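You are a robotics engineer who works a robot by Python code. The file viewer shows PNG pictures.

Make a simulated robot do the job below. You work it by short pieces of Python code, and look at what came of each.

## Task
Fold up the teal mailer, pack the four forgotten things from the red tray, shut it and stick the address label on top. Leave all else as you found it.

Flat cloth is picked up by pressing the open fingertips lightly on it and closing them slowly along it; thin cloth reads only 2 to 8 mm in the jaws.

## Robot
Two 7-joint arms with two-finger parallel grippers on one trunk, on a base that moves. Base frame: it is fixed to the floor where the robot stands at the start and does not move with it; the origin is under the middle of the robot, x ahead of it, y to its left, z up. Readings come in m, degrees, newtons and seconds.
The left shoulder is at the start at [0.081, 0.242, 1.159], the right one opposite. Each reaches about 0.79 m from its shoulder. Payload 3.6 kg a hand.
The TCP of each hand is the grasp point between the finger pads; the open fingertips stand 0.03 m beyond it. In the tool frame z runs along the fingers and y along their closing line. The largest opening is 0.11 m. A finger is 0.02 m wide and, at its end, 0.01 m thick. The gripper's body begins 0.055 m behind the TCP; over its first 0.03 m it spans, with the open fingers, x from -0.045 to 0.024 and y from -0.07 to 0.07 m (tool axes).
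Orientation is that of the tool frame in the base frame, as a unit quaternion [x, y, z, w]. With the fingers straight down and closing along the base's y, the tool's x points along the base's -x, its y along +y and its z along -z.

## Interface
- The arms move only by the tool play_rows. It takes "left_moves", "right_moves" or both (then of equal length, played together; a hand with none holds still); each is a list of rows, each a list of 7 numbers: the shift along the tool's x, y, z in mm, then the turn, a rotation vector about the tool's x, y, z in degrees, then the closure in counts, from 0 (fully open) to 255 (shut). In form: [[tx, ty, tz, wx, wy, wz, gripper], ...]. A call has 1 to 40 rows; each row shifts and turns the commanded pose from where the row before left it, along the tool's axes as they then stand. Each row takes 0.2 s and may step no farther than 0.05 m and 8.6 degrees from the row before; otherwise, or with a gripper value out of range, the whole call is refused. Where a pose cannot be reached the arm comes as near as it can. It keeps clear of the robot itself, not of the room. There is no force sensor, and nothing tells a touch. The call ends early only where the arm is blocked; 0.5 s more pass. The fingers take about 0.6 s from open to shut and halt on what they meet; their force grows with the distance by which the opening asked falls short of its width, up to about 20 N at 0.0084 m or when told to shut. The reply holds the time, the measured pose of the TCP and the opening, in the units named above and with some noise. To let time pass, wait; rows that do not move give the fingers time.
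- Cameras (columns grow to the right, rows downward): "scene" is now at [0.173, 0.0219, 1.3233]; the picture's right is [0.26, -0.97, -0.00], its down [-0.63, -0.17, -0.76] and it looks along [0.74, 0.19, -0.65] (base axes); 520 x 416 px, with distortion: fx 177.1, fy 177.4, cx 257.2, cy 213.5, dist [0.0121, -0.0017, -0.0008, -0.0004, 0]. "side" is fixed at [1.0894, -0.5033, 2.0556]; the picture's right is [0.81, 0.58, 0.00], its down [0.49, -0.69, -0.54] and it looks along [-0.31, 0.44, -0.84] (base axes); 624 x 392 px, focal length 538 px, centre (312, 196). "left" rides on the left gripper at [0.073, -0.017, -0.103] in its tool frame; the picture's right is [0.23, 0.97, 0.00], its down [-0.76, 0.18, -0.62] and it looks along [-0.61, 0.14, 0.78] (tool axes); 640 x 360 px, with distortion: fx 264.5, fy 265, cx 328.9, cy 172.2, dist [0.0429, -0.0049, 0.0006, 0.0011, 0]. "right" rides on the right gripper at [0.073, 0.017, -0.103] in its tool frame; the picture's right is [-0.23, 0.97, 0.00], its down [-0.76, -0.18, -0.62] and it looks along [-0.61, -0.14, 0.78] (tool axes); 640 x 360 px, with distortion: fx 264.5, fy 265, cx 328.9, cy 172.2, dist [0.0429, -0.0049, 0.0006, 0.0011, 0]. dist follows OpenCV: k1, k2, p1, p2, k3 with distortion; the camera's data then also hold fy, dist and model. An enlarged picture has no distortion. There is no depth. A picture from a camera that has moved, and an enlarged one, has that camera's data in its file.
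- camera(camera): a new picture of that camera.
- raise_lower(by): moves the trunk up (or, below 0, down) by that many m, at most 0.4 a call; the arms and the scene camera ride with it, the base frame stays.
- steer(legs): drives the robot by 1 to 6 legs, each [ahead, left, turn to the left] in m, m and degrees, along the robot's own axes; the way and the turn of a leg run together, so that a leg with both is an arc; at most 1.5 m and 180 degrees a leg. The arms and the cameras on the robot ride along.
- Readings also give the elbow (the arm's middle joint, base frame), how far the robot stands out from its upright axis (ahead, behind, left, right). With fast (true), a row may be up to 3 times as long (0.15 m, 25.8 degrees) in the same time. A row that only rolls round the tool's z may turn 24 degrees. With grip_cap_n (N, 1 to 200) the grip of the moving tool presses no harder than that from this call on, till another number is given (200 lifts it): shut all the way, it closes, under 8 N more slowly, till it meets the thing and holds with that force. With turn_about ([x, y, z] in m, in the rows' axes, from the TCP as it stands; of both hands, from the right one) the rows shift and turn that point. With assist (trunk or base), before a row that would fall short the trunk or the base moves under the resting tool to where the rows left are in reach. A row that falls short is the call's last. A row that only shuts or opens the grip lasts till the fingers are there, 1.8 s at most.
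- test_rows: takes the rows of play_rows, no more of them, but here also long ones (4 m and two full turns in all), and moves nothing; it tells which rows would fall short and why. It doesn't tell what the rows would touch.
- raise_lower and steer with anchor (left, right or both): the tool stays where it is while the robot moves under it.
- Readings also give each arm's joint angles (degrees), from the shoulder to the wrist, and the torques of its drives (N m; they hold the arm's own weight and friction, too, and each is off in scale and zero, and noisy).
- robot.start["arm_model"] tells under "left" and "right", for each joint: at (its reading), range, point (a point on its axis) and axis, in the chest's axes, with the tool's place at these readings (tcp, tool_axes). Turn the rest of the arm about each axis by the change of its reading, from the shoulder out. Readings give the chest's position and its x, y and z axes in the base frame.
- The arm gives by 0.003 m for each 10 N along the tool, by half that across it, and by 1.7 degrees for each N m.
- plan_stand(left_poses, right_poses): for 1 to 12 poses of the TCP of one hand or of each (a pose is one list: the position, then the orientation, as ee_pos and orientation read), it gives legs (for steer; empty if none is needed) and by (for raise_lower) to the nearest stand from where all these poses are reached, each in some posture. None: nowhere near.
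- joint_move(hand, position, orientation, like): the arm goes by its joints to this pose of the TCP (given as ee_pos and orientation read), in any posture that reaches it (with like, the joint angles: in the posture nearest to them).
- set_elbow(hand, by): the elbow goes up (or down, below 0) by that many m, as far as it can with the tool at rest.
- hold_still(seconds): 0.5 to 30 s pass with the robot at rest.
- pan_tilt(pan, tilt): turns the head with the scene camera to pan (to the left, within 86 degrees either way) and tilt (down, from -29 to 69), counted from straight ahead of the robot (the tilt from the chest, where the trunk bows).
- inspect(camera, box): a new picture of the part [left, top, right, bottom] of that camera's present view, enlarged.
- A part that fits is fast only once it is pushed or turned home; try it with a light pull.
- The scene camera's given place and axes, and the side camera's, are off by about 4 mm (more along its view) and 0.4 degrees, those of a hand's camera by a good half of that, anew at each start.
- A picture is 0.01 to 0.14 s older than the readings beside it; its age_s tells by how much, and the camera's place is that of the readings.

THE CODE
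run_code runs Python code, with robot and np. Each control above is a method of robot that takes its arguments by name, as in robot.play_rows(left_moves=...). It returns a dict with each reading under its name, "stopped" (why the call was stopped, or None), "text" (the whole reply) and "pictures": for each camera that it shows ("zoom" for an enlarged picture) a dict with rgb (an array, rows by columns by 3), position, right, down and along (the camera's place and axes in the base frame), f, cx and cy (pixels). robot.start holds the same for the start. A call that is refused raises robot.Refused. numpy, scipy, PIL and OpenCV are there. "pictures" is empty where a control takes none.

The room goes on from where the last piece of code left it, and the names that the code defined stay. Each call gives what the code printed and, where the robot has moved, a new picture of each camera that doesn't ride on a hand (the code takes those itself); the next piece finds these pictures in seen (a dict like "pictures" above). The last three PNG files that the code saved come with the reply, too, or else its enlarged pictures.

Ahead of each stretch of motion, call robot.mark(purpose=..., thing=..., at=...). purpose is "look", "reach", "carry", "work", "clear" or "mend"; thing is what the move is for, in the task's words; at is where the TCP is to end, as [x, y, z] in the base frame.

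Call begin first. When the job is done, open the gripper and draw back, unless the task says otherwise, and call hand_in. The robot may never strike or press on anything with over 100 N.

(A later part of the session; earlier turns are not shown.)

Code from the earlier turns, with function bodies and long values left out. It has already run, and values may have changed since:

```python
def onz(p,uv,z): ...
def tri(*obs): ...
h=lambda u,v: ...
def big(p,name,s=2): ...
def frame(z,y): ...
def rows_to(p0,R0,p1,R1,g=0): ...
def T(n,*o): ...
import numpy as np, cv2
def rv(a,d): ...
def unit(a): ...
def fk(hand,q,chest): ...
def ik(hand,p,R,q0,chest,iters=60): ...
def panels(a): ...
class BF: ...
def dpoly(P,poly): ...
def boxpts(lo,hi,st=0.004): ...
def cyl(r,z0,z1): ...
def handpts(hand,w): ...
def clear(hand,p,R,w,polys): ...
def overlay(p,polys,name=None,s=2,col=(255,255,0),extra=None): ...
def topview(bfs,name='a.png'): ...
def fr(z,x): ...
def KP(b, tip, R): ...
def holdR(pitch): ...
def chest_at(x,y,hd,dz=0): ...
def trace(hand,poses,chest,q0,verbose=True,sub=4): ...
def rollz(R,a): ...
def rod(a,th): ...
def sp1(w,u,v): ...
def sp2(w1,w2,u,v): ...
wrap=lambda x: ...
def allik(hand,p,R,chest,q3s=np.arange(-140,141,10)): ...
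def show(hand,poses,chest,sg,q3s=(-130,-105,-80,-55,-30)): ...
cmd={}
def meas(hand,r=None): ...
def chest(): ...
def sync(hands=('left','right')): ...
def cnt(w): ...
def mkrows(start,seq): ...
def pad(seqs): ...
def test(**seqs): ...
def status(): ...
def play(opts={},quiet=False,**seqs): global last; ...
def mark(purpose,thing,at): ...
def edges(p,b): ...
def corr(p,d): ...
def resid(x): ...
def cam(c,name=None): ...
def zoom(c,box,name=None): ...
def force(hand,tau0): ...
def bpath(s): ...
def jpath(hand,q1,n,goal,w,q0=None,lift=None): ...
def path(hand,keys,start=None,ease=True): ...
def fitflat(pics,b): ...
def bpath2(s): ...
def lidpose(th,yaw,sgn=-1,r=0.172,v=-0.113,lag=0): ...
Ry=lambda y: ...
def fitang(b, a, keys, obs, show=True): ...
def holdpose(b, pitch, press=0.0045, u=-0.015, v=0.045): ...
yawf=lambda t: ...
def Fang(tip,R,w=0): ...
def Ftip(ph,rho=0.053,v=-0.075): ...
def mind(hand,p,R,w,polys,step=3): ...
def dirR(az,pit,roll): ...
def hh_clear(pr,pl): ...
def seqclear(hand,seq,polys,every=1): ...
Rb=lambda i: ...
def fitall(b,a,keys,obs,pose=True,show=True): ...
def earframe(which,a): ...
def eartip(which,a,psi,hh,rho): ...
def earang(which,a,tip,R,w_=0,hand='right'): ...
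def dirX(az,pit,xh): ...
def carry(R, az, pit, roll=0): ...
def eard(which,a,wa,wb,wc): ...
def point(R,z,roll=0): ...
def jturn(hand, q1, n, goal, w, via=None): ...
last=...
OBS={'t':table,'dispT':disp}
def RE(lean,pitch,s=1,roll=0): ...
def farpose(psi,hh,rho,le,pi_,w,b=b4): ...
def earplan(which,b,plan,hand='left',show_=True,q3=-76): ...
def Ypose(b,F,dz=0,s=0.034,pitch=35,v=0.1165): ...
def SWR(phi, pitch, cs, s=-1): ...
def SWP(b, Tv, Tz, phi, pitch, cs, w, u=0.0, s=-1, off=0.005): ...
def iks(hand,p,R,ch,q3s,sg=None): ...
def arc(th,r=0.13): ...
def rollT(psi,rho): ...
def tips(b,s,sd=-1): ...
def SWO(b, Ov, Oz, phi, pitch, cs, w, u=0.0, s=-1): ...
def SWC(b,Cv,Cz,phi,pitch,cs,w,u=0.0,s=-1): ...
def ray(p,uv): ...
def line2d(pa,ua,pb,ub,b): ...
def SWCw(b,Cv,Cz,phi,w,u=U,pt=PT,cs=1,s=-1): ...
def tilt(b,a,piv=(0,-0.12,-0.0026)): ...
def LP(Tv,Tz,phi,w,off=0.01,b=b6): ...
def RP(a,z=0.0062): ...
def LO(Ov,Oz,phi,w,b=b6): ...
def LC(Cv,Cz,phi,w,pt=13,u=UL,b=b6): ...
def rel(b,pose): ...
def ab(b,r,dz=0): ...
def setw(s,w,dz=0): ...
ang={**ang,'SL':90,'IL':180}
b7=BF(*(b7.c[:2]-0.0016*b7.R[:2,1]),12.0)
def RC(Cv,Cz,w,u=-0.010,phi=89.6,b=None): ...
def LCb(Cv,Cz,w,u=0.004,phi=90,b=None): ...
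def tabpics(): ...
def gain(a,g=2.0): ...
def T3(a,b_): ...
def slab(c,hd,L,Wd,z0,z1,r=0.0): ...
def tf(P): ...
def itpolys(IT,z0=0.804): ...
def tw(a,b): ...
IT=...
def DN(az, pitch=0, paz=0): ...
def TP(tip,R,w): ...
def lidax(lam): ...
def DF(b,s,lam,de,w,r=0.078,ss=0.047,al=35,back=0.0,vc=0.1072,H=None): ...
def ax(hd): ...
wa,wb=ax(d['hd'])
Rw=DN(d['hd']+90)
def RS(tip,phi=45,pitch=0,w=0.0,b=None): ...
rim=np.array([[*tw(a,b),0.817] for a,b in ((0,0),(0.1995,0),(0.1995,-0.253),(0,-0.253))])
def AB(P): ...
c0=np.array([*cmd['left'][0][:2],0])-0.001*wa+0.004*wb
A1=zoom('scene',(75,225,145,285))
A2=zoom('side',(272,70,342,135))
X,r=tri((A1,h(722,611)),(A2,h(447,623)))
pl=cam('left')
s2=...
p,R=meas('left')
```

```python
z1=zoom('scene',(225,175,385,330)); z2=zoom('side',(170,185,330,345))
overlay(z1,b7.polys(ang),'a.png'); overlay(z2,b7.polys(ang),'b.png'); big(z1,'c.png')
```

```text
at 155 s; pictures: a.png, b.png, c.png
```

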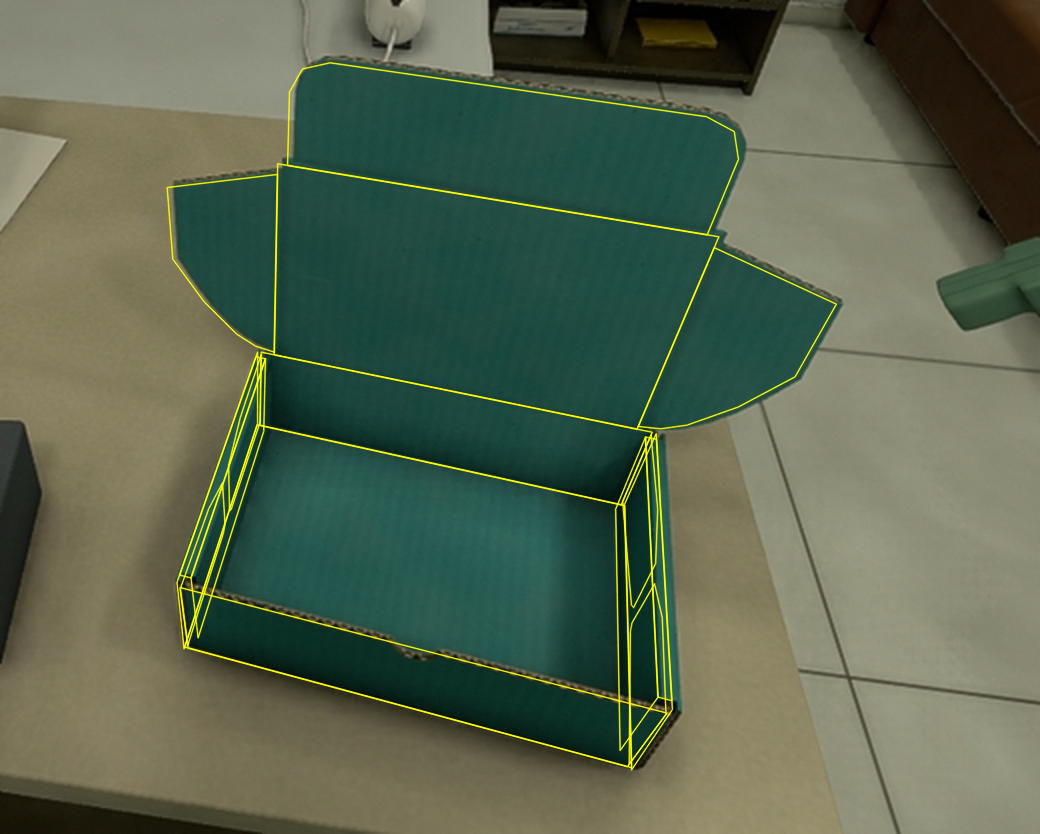

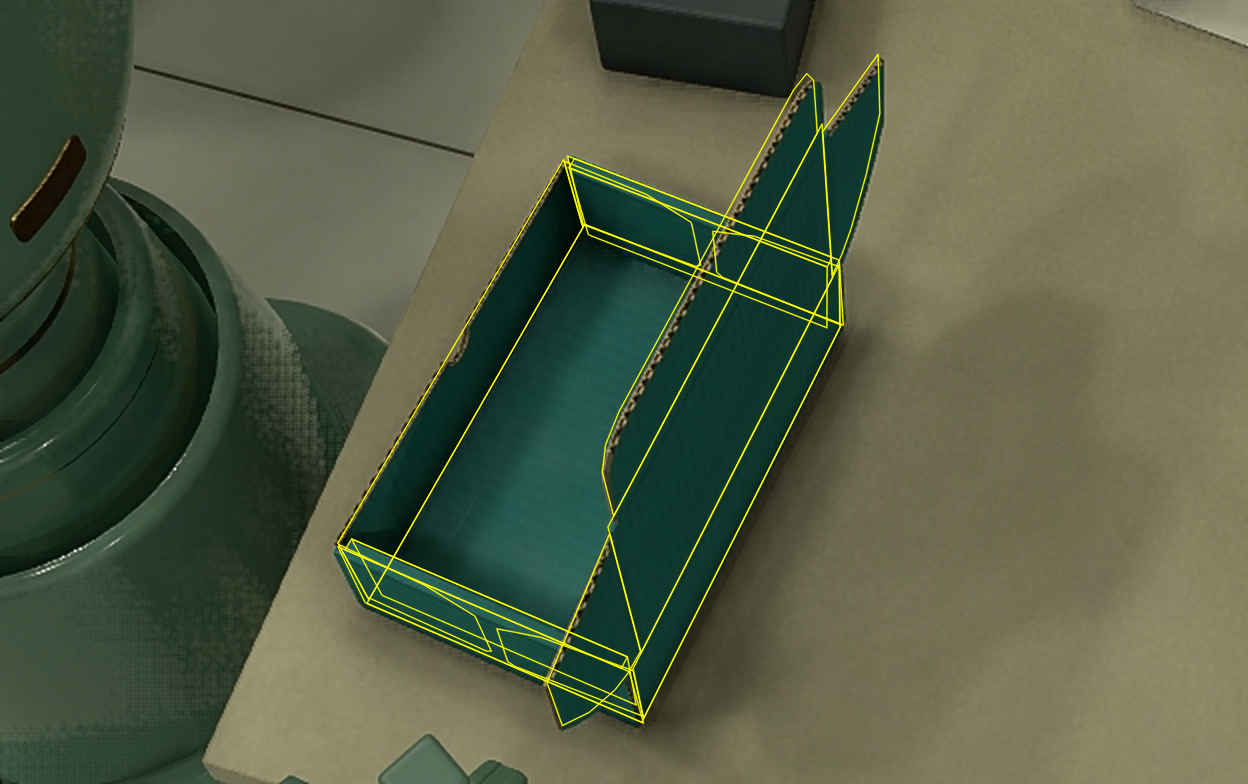

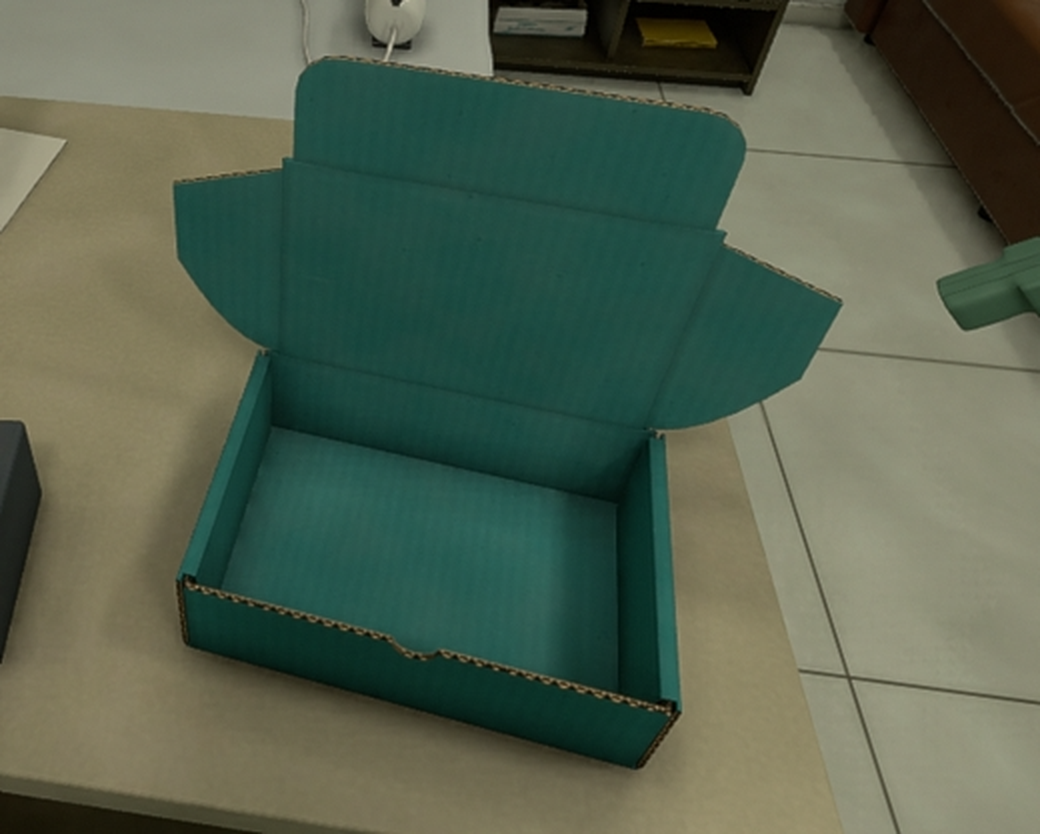

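```python
for nm,uv,z in (('floor BL',(273,425),0),('floor BR',(618,503),0),('floor L',(222,588),0),('floor R',(619,688),0),('ridge L in',(271,355),.0735),('ridge L in',(198,575),.0735),('ridge R in',(650,438),.0735),('ridge R in',(661,700),.0735),('ridge R out',(681,711),.073),('ridge L out',(177,579),.073),('F top',(430,650),.0705),('out FL',(186,645),-.002),('out FR',(640,768),-.002)):
    print(nm,b7.inv(onz(z1,h(*uv),0.803+z)).round(4))
obs=[(z1,'dL',5,h(174,184)),(z1,'dR',5,h(842,304)),(z1,'lid',2,h(283,158)),(z1,'lid',3,h(726,232)),(z2,'dL',5,h(880,60)),(z2,'dR',5,h(547,684)),(z1,'F',2,h(188,583)),(z1,'F',3,h(675,712)),(z1,'SL',0,h(186,645)),(z1,'SR',0,h(638,767)),(z2,'SR',1,h(643,724)),(z2,'SL',1,h(843,326)),(z2,'SR',3,h(336,549)),(z1,'lid',0,h(646,428)),(z1,'lid',1,h(279,351))]
b8,ang=fitall(b7,ang,['F','B','lid'],obs)
```

```text
floor BL [0.0779 0.107  0.0015]
floor BR [ 0.0762 -0.1132  0.0015]
floor L [-0.0394  0.1072  0.0015]
floor R [-0.0387 -0.1117  0.0015]
ridge L in [0.0748 0.1084 0.075 ]
ridge L in [-0.0726  0.108   0.075 ]
ridge R in [ 0.071  -0.1131  0.075 ]
ridge R in [-0.076  -0.1119  0.075 ]
ridge R out [-0.0784 -0.1204  0.0745]
ridge L out [-0.0771  0.1175  0.0745]
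F top [-0.0788 -0.0085  0.072 ]
out FL [-0.075   0.1173 -0.0005]
out FR [-0.0753 -0.1217 -0.0005]
[ 0.634  -0.1436 11.7634] {'F': 88.7, 'B': 88.0, 'lid': 1.8} res mm [-0.2  0.6 -0.2 -0.8  0.7  2.  -1.1  1.8  0.9  0.4  0.4  3.1 -1.6  0.6
 -2.3 -0.8  1.6  1.2 -1.4  1.6 -0.3  2.4  0.6  2.3  0.5  1.  -2.7  0.1
  0.2  1.2]
at 155 s; pictures: none, as the robot has not moved
```

```python
b8=BF(*b7.p(0.0008,-0.0023,0)[:2],11.9,0.803); print(b8.c)
ang.update(F=88.5,B=88.3,lid=1.0)
P=b8.polys(ang); BX={k:P[k] for k in ('F','B','lid','tuck','dL','dR')}
for s,nm in ((1,'L'),(-1,'R')): BX['w'+nm]=np.array([b8.p(u,s*0.110,z) for u,z in ((-.0775,0),(.0775,0),(.0775,.0735),(-.0775,.0735))])
pG=cmd['left'][0]; Rb=DN(b8.hd+90)
def wid(seq,w): return [setw(s,w) for s in seq]
g=[(pG,Rw,0.0),(pG,Rw,0.0)]
kc=[(pG+[0.003,-0.003,0.04],Rw,0,2),(*TP([0.475,0.29,0.915],DN(115),0),3),(*TP(b8.p(-0.012,0.03,0.115),DN(103.5),0),7),(*TP(b8.p(-0.003,-0.046,0.085),Rb,0),3),(*TP(b8.p(-0.003,-0.047,0.028),Rb,0),3)]
sc=path('left',kc,start=g[-1]); print(len(sc))
seqclear('left',wid(sc,0.093),{**BX,**OBS})
if test(left=g+sc):
    mark('carry','wallet',TP(b8.p(-0.003,-0.047,0.003),Rb,0)[0])
    play(left=g)
    if 0.083<last['left_gripper_width']<0.096:
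        play(left=sc)
        big(cam('left'),'a.png'); big(zoom('scene',(225,205,365,325)),'b.png'); big(zoom('side',(170,185,330,345)),'c.png')
```

```text
[ 0.63359337 -0.14364845  0.803     ]
22
0:t.26/t.111 1:t.49/t.134 2:t.75/t.160 3:t.102/dispT.153 4:dispT.108/dispT.141 5:dispT.77/dispT.128 6:dispT.49/label.124 7:label.40/label.124 8:label.40/label.125 9:label.41/dL.92 10:dispT.42/dL.58 11:dL.47/dL.44 12:dL.42/dL.38 13:lid.37/lid.33 14:lid.33/lid.29 15:lid.29/lid.26 16:lid.25/lid.22 17:lid.21/lid.18 18:lid.20/lid.17 19:F.19/lid.17 20:F.13/lid.16 21:F.12/lid.16
left_moves 24 max step 46 mm 1.2 deg
every row is in reach
t 155.8 stopped: None chest [0.2351, -0.2313, 1.1616]
left [0.4421 0.383  0.8379] err mm [-1.7 -1.6 -1.1] deg [0.2 0.3 0.2] w 0.0884 q [73, 87, -86, 91, 111, -80, -47] tau [11.79, 7.46, 5.88, -1.06, 0.03, -0.18, 0.11]
right [ 0.7636 -0.3559  1.0191] err mm [-1.  -1.   1.4] deg [ 0.  -0.1  0. ] w 0.0002 q [93, 54, -80, 83, -79, 87, -92] tau [15.2, -0.22, 7.05, 0.66, 0.52, 0.09, 0.14]
t 160.6 stopped: None chest [0.2348, -0.2317, 1.1625]
left [ 0.639  -0.1901  0.8604] err mm [-1.3  0.2 -0.6] deg [0.1 0.1 0.1] w 0.0884 q [85, 4, -91, 82, 108, -104, 22] tau [21.56, -2.15, 5.86, 1.08, -0.12, 0.0, 0.07]
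right [ 0.7638 -0.3561  1.019 ] err mm [-0.8 -1.2  1.3] deg [ 0.  -0.1  0. ] w 0.0002 q [93, 54, -80, 83, -79, 86, -92] tau [15.28, 0.14, 7.55, 0.49, 0.56, 0.08, 0.15]
at 161 s; pictures: scene, side, a.png, b.png, c.png
```

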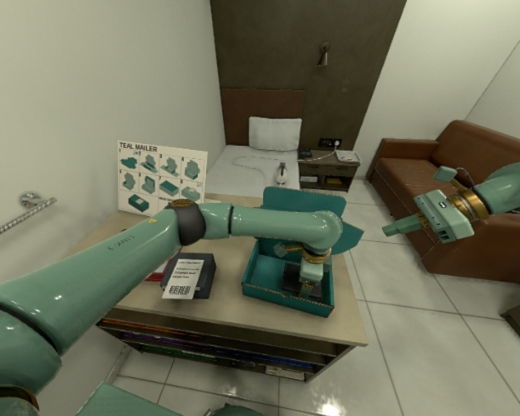

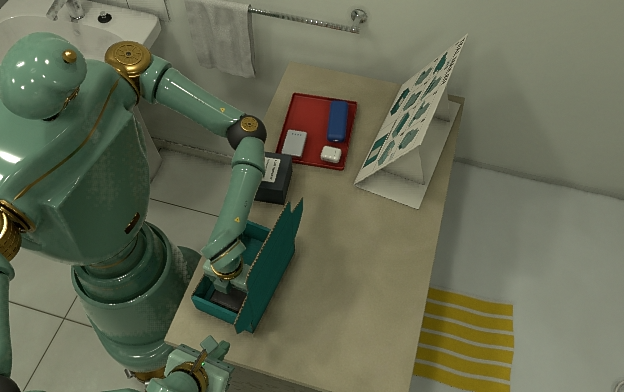

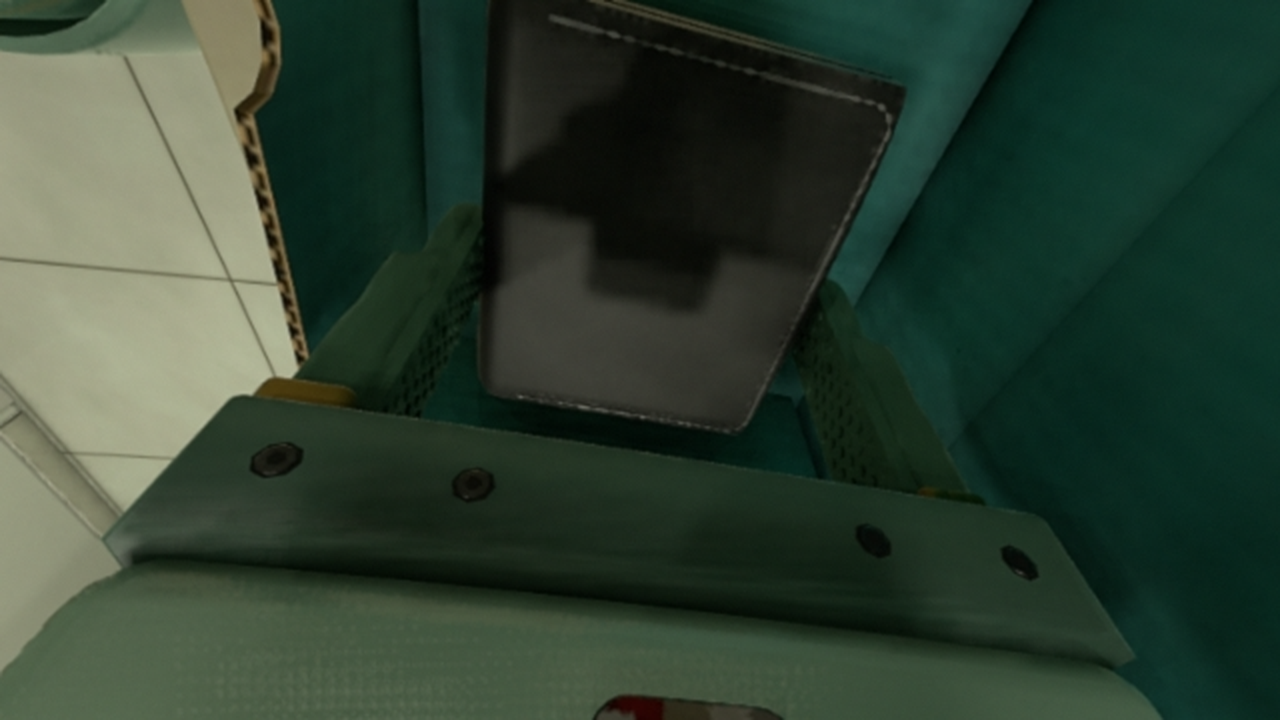

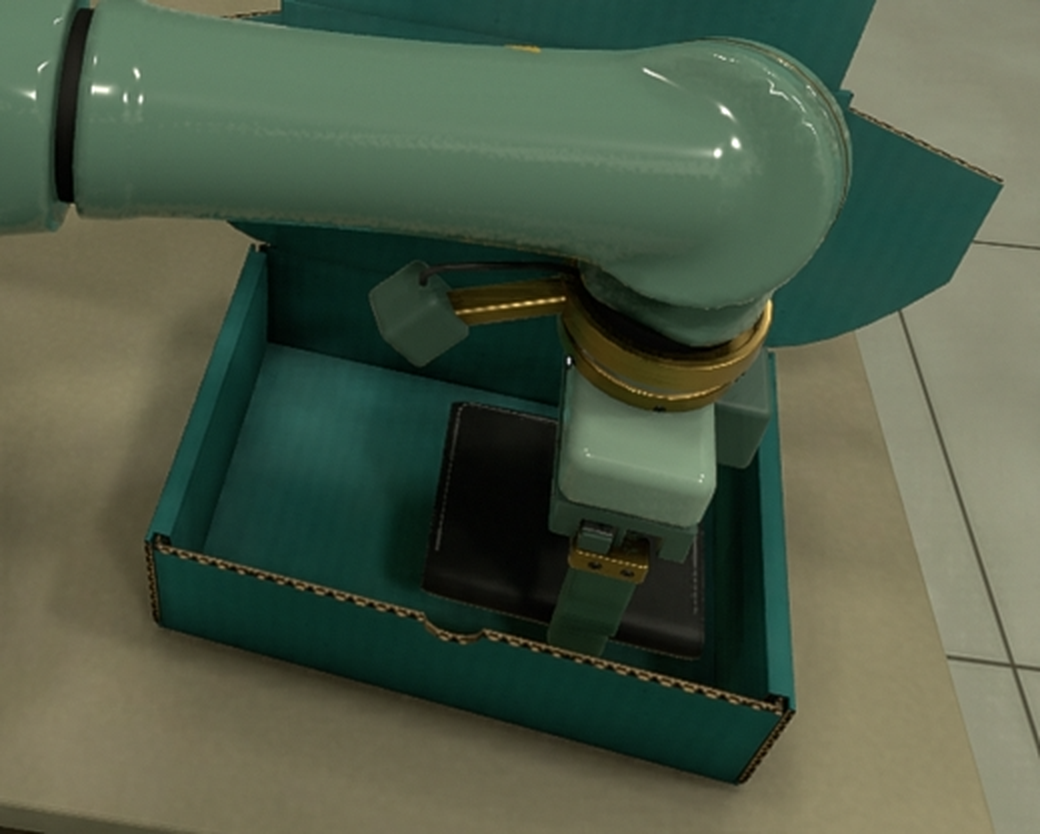

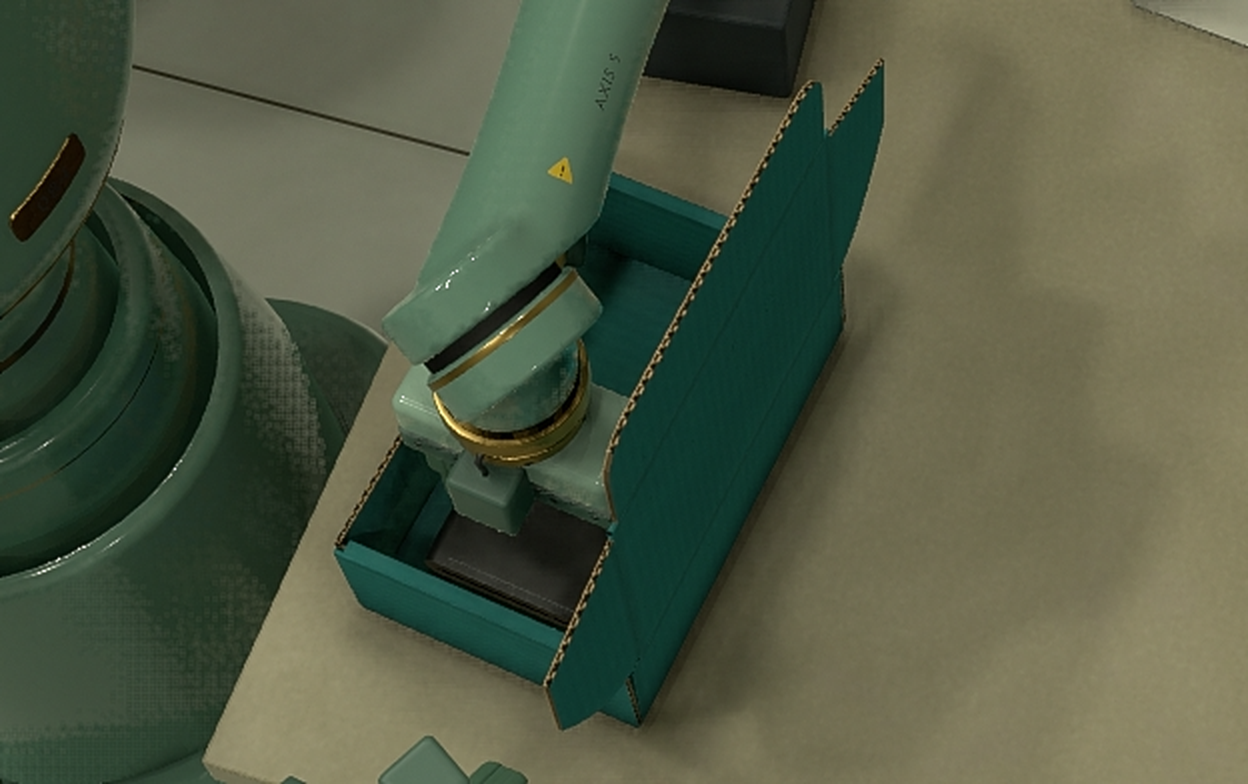

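```python
A1=zoom('scene',(225,205,365,325))
e=[b8.inv(onz(A1,h(*uv),0.803+0.0425)) for uv in ((452,405),(428,570),(703,615))]; print(np.round(e,4).tolist())
dv=float(np.clip(-0.0965-e[2][1],-0.004,0.004)); print('dv',dv)
vW=-0.047+dv
s1=path('left',[(*TP(b8.p(-0.003,vW,0.0035),Rb,0),3)])
play(left=s1); p,R=meas('left'); print(b8.inv(p+0.03*R[:,2]).round(4))
d=IT['pb']; pa,pb_=ax(d['hd']); Rp=DN(d['hd']+90); cP=np.array([*d['c'],0])+np.array([-0.0005,-0.0007,0])
rel_=[TP(b8.p(-0.003,vW,0.0035),Rb,0.097),TP(b8.p(-0.003,vW,0.006),Rb,0.097)]
k=[(*TP(b8.p(-0.004,vW+0.002,0.075),Rb,0.097),2),(*TP(b8.p(-0.014,0.04,0.112),DN(104),0.09),3),(*TP([0.50,0.20,0.915],DN(112),0.07),5),(*TP(cP+[0,0,0.852],Rp,0.066),4)]
s2=path('left',k,start=rel_[-1]); seqclear('left',s2,{**BX,**OBS})
if test(left=rel_+s2):
    mark('reach','power bank',TP(cP+[0,0,0.809],Rp,0)[0])
    play(left=rel_+s2)
    pl=cam('left'); overlay(pl,{**itpolys(IT,0.806),'rim':rim},'a.png'); big(zoom('scene',(225,205,365,325)),'b.png')
```

```text
[[0.0336, 0.0142, 0.0425], [-0.0459, 0.0127, 0.0425], [-0.0361, -0.0946, 0.0425]]
dv -0.0018770735496544538
t 161.4 stopped: None chest [0.2343, -0.2318, 1.1627]
left [ 0.64   -0.1924  0.8369] err mm [-0.7 -0.3  0.4] deg [0.2 0.  0. ] w 0.0884 q [82, 3, -92, 79, 105, -102, 20] tau [18.13, -2.75, 4.05, 0.7, 0.32, 0.09, 0.14]
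right [ 0.7634 -0.3562  1.0193] err mm [-1.2 -1.3  1.6] deg [ 0.  -0.1  0. ] w 0.0002 q [93, 54, -80, 83, -79, 86, -92] tau [15.6, -0.19, 6.72, 0.17, 0.52, 0.05, 0.04]
[-0.0038 -0.0489  0.0039]
0:F.10/lid.17 1:F.17/lid.18 2:lid.21/lid.20 3:lid.28/lid.24 4:lid.32/lid.27 5:lid.36/lid.32 6:wL.39/lid.37 7:F.47/dL.42 8:dispT.44/dL.49 9:label.39/dL.73 10:label.38/dL.107 11:label.38/label.123 12:label.38/label.122 13:dispT.40/label.122 14:dispT.44/label.115 15:dispT.53/dispT.96 16:t.64/dispT.80 17:t.52/dispT.72
left_moves 20 max step 42 mm 0.9 deg
every row is in reach
t 166.3 stopped: None chest [0.2356, -0.2322, 1.1603]
left [0.4793 0.2638 0.8812] err mm [-1.8  0.9 -0.8] deg [-0.1 -0.1 -0.1] w 0.0663 q [79, 83, -83, 112, 110, -93, -20] tau [12.42, 5.57, 5.6, 0.16, -0.1, -0.17, 0.13]
right [ 0.7635 -0.356   1.0191] err mm [-1.1 -1.1  1.4] deg [ 0.  -0.1  0. ] w 0.0002 q [93, 54, -80, 83, -79, 87, -92] tau [15.46, -0.25, 7.1, 0.54, 0.6, 0.06, 0.07]
at 166 s; pictures: scene, side, a.png, b.png
```

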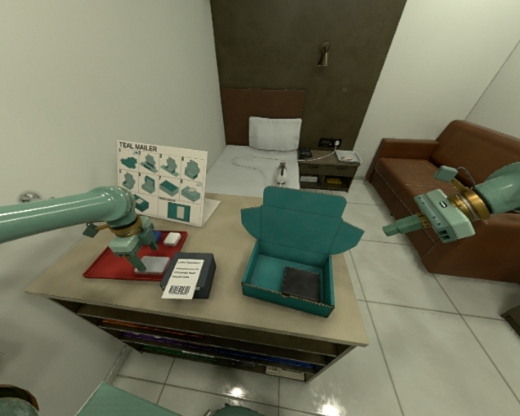

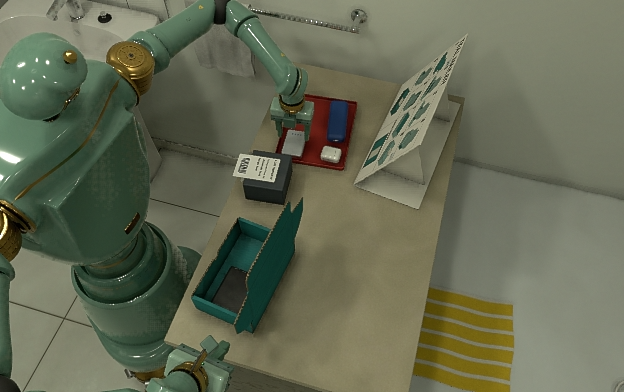

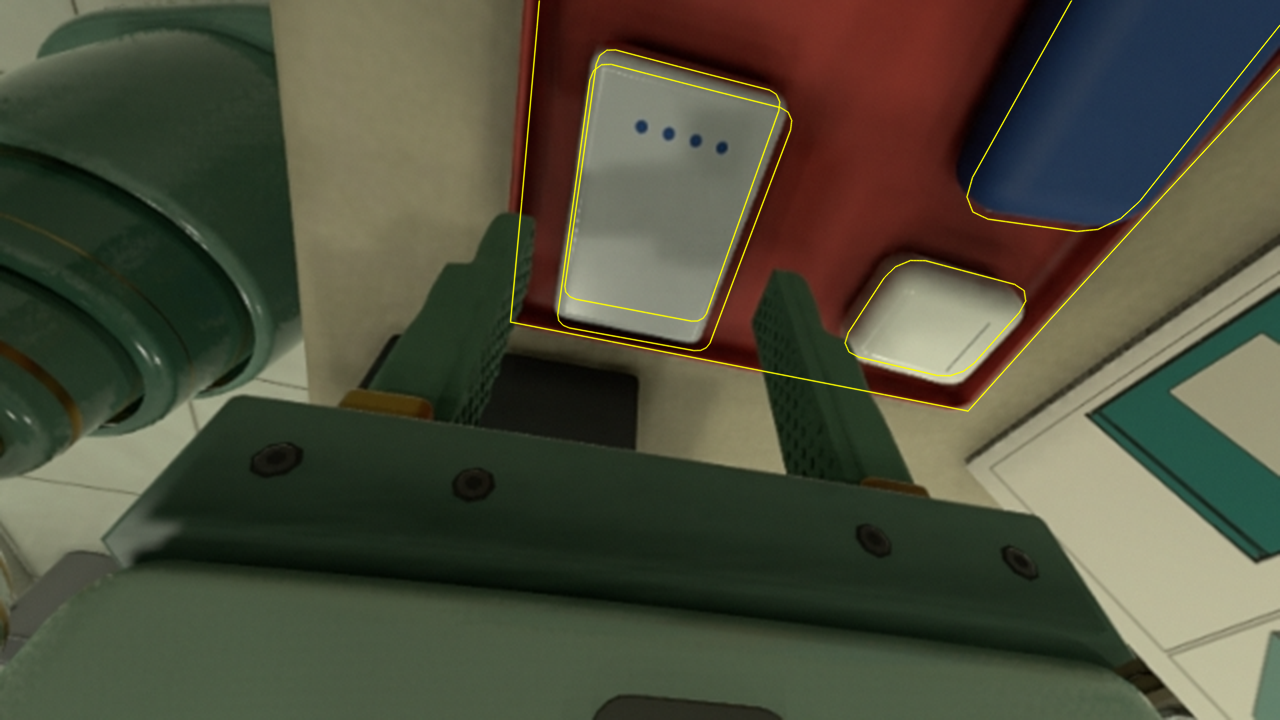

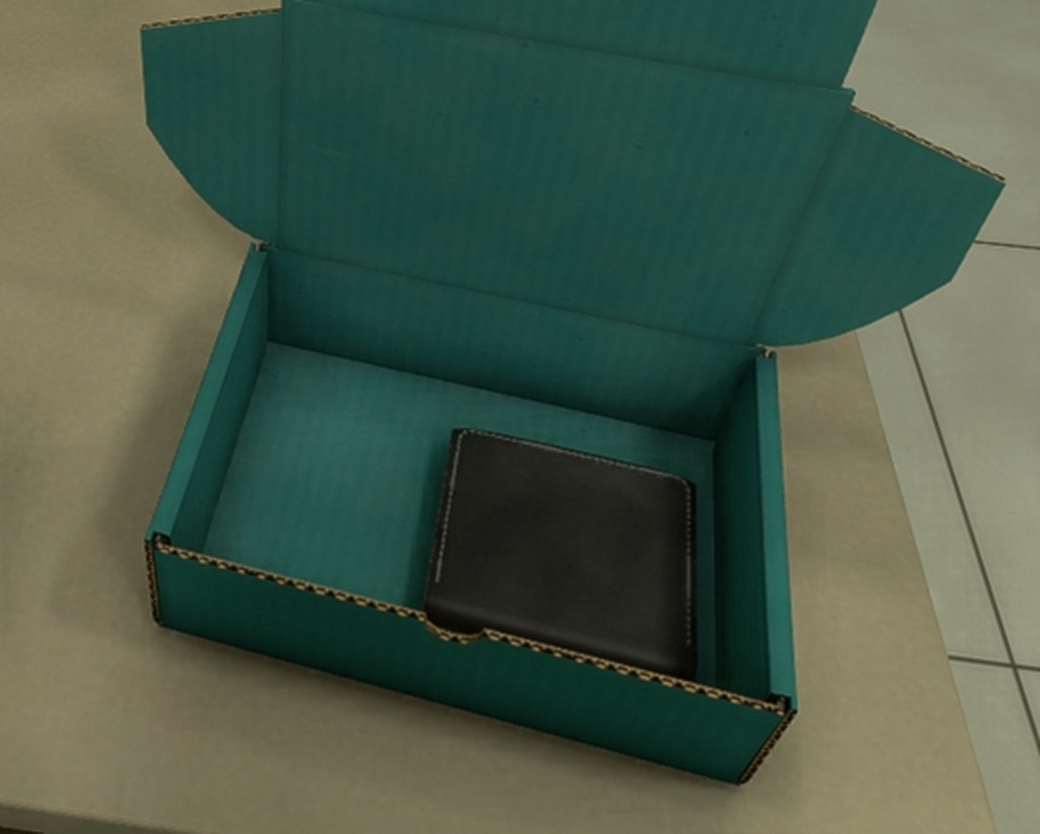

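```python
p0=meas('left')[0]
def AB(P,a=None,b=None): return np.round([(P-p0)@pa,(P-p0)@pb_],4).tolist()
print('rim inner',[AB(onz(pl,h(*u),0.816)) for u in ((533,5),(521,200))])
print('pb near',[AB(onz(pl,h(*u),0.821)) for u in ((590,65),(557,305))])
print('pb far',[AB(onz(pl,h(*u),0.821)) for u in ((787,112),(704,335))])
print('pb ends',AB(onz(pl,h(690,70),0.815)),AB(onz(pl,h(632,333),0.823)))
A1=zoom('scene',(225,205,365,325)); print([b8.inv(onz(A1,h(*uv),0.803+0.0165)).round(4).tolist() for uv in ((454,428),(428,590),(695,481),(697,650))])
A2=zoom('side',(170,185,330,345)); big(A2,'a.png'); ze=zoom('left',(400,90,540,215)); overlay(ze,{**itpolys(IT,0.806),'rim':rim},'b.png')
```

```text
rim inner [[-0.0448, 0.0508], [-0.0446, -0.0043]]
pb near [[-0.0278, 0.0415], [-0.0281, -0.0399]]
pb far [[0.0293, 0.0423], [0.0288, -0.041]]
pb ends [-0.0002, 0.0454] [0.0013, -0.0449]
[[0.0391, 0.0115, 0.0165], [-0.041, 0.0112, 0.0165], [0.0401, -0.0972, 0.0165], [-0.0375, -0.0978, 0.0165]]
at 166 s; pictures: a.png, b.png
```

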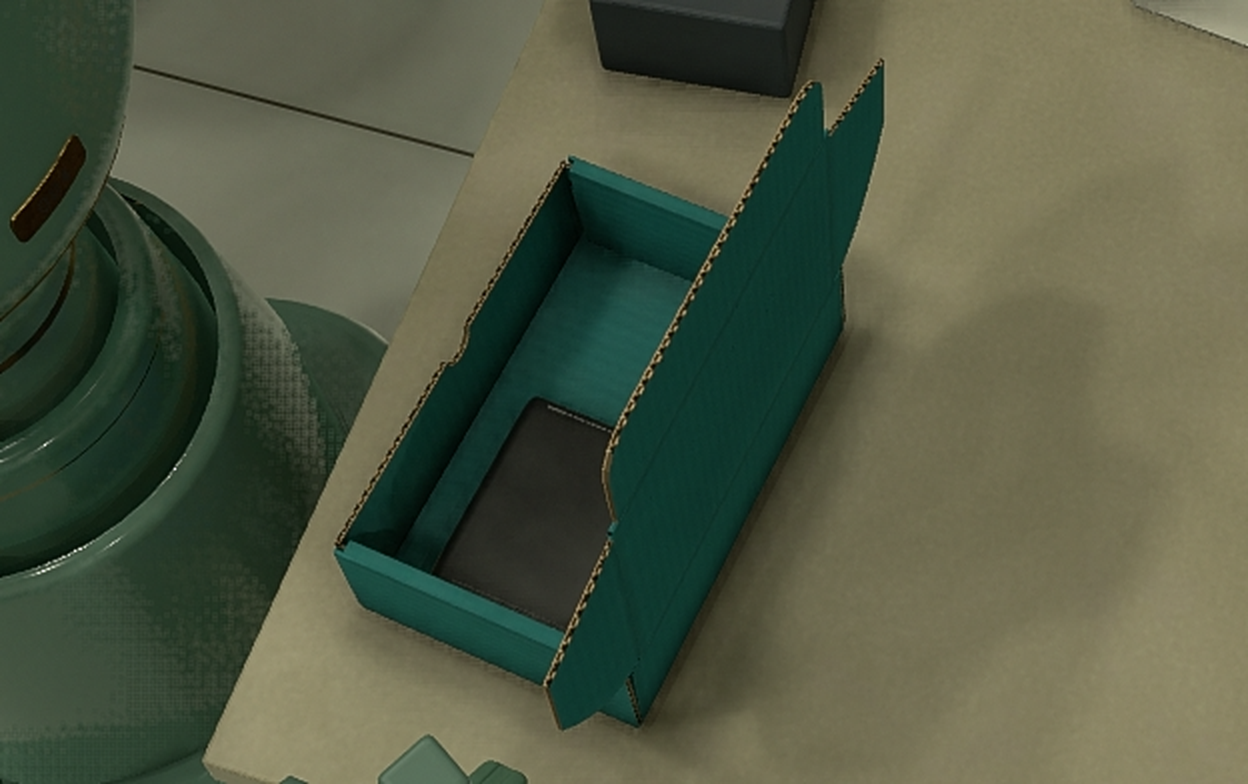

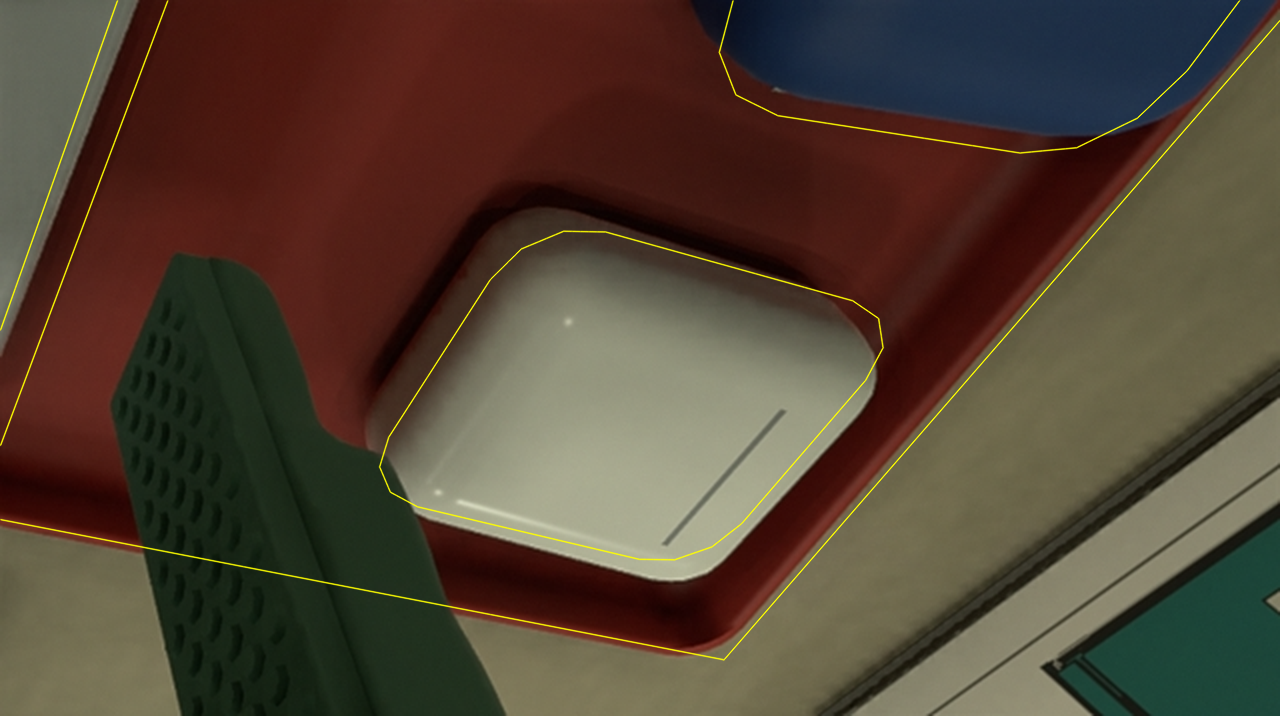

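```python
cP=np.array([*p0[:2],0])+0.0015*pa+np.array([0.0008,-0.0003,0])
s1=wid(path('left',[(*TP(cP+[0,0,0.8088],Rp,0.066),4)]),0.066)
play(left=s1); p,R=meas('left'); print(AB(p),p[2]-0.03); zg=p[2]-0.03
Rn=DN(b8.hd+180); pG=cmd['left'][0]
g=[(pG,Rp,0.0),(pG,Rp,0.0)]
kc=[(pG+[0.002,0.002,0.045],Rp,0,2),(*TP([0.497,0.235,0.912],DN(125),0),2),(*TP(b8.p(-0.012,0.13,0.112),DN(177),0),7),(*TP(b8.p(0.008,0.059,0.088),Rn,0),3),(*TP(b8.p(0.010,0.058,0.028),Rn,0),3)]
sc=path('left',kc,start=g[-1]); print(len(sc))
seqclear('left',wid(sc,0.057),{**BX,**OBS})
if abs(zg-0.8088)<0.003 and test(left=g+sc):
    mark('carry','power bank',TP(b8.p(0.010,0.058,0.003),Rn,0)[0])
    play(left=g)
    if 0.050<last['left_gripper_width']<0.061:
        play(left=sc)
        big(cam('left'),'a.png'); big(zoom('scene',(225,205,365,325)),'b.png'); big(zoom('side',(170,185,330,345)),'c.png')
        p,R=meas('left'); print(b8.inv(p+0.03*R[:,2]).round(4))
```

```text
t 167.5 stopped: None chest [0.2356, -0.2321, 1.1603]
left [0.4802 0.2637 0.8357] err mm [-1.3 -0.4 -3.1] deg [-0.1 -0.1 -0.1] w 0.0663 q [74, 80, -85, 109, 103, -85, -23] tau [12.2, 6.99, 5.59, 0.39, -0.14, -0.11, 0.11]
right [ 0.7635 -0.356   1.0191] err mm [-1.1 -1.1  1.4] deg [ 0.  -0.1  0. ] w 0.0002 q [93, 54, -80, 83, -79, 86, -92] tau [15.67, -0.05, 7.18, 0.12, 0.57, 0.08, 0.11]
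[0.0008, -0.0005] 0.8057
17
0:t.27/dispT.54 1:t.54/dispT.75 2:dispT.63/dispT.102 3:dispT.51/dispT.121 4:dispT.37/label.121 5:label.36/label.121 6:label.37/label.122 7:dispT.39/dL.92 8:dispT.39/dL.65 9:wL.41/dL.50 10:wL.39/dL.44 11:wL.38/dL.37 12:wL.26/tuck.29 13:wL.19/tuck.25 14:wL.13/tuck.24 15:wL.7/tuck.23 16:wL.7/lid.22
at 168 s; pictures: scene, side
```

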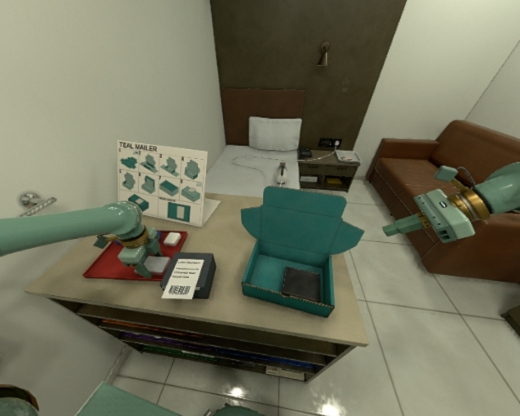

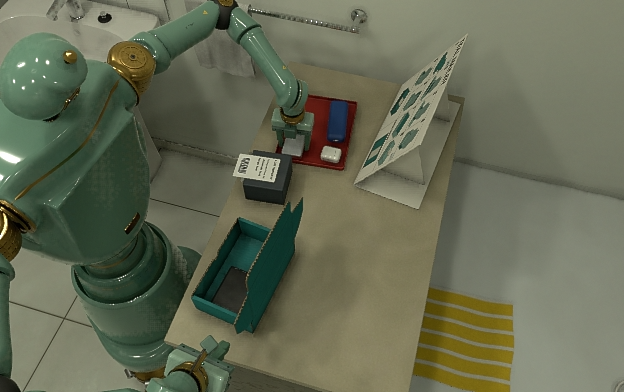

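```python
g=[(pG+[0,0,0.0015],Rp,0.0),(pG+[0,0,0.0015],Rp,0.0)]
sc=path('left',kc,start=g[-1])
if test(left=g+sc):
    mark('carry','power bank',TP(b8.p(0.010,0.058,0.003),Rn,0)[0])
    play(left=g); zg=meas('left')[0][2]-0.03
    if 0.050<last['left_gripper_width']<0.061:
        play(left=sc)
        big(cam('left'),'a.png'); big(zoom('scene',(225,205,365,325)),'b.png'); big(zoom('side',(170,185,330,345)),'c.png')
        p,R=meas('left'); print(b8.inv(p+0.03*R[:,2]).round(4),zg)
```

```text
left_moves 19 max step 45 mm 8.2 deg
every row is in reach
t 168.5 stopped: None chest [0.2357, -0.2321, 1.1603]
left [0.4816 0.2649 0.8377] err mm [ 0.1  0.8 -2.6] deg [-0.2 -0.  -0.1] w 0.0576 q [74, 80, -85, 109, 104, -85, -23] tau [12.45, 7.05, 5.9, -0.04, 0.0, -0.13, 0.06]
right [ 0.7636 -0.3559  1.0191] err mm [-1.  -1.   1.4] deg [ 0.  -0.1  0. ] w 0.0002 q [93, 54, -80, 83, -79, 87, -92] tau [15.64, 0.21, 7.06, 0.46, 0.56, 0.08, 0.13]
t 172.3 stopped: None chest [0.2349, -0.2328, 1.1632]
left [ 0.6315 -0.0856  0.8593] err mm [ 0.1 -0.8 -1.7] deg [ 0.1  0.2 -0.2] w 0.0576 q [90, 21, -97, 94, 109, -96, 103] tau [22.5, 0.58, 6.25, 0.2, -0.06, -0.04, 0.15]
right [ 0.7638 -0.3561  1.0189] err mm [-0.8 -1.2  1.2] deg [ 0.  -0.1  0. ] w 0.0002 q [93, 54, -80, 83, -79, 86, -92] tau [15.04, 0.42, 7.21, 0.48, 0.52, 0.02, 0.1]
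[0.0098 0.0573 0.0263] 0.8077
at 172 s; pictures: scene, side, a.png, b.png, c.png
```

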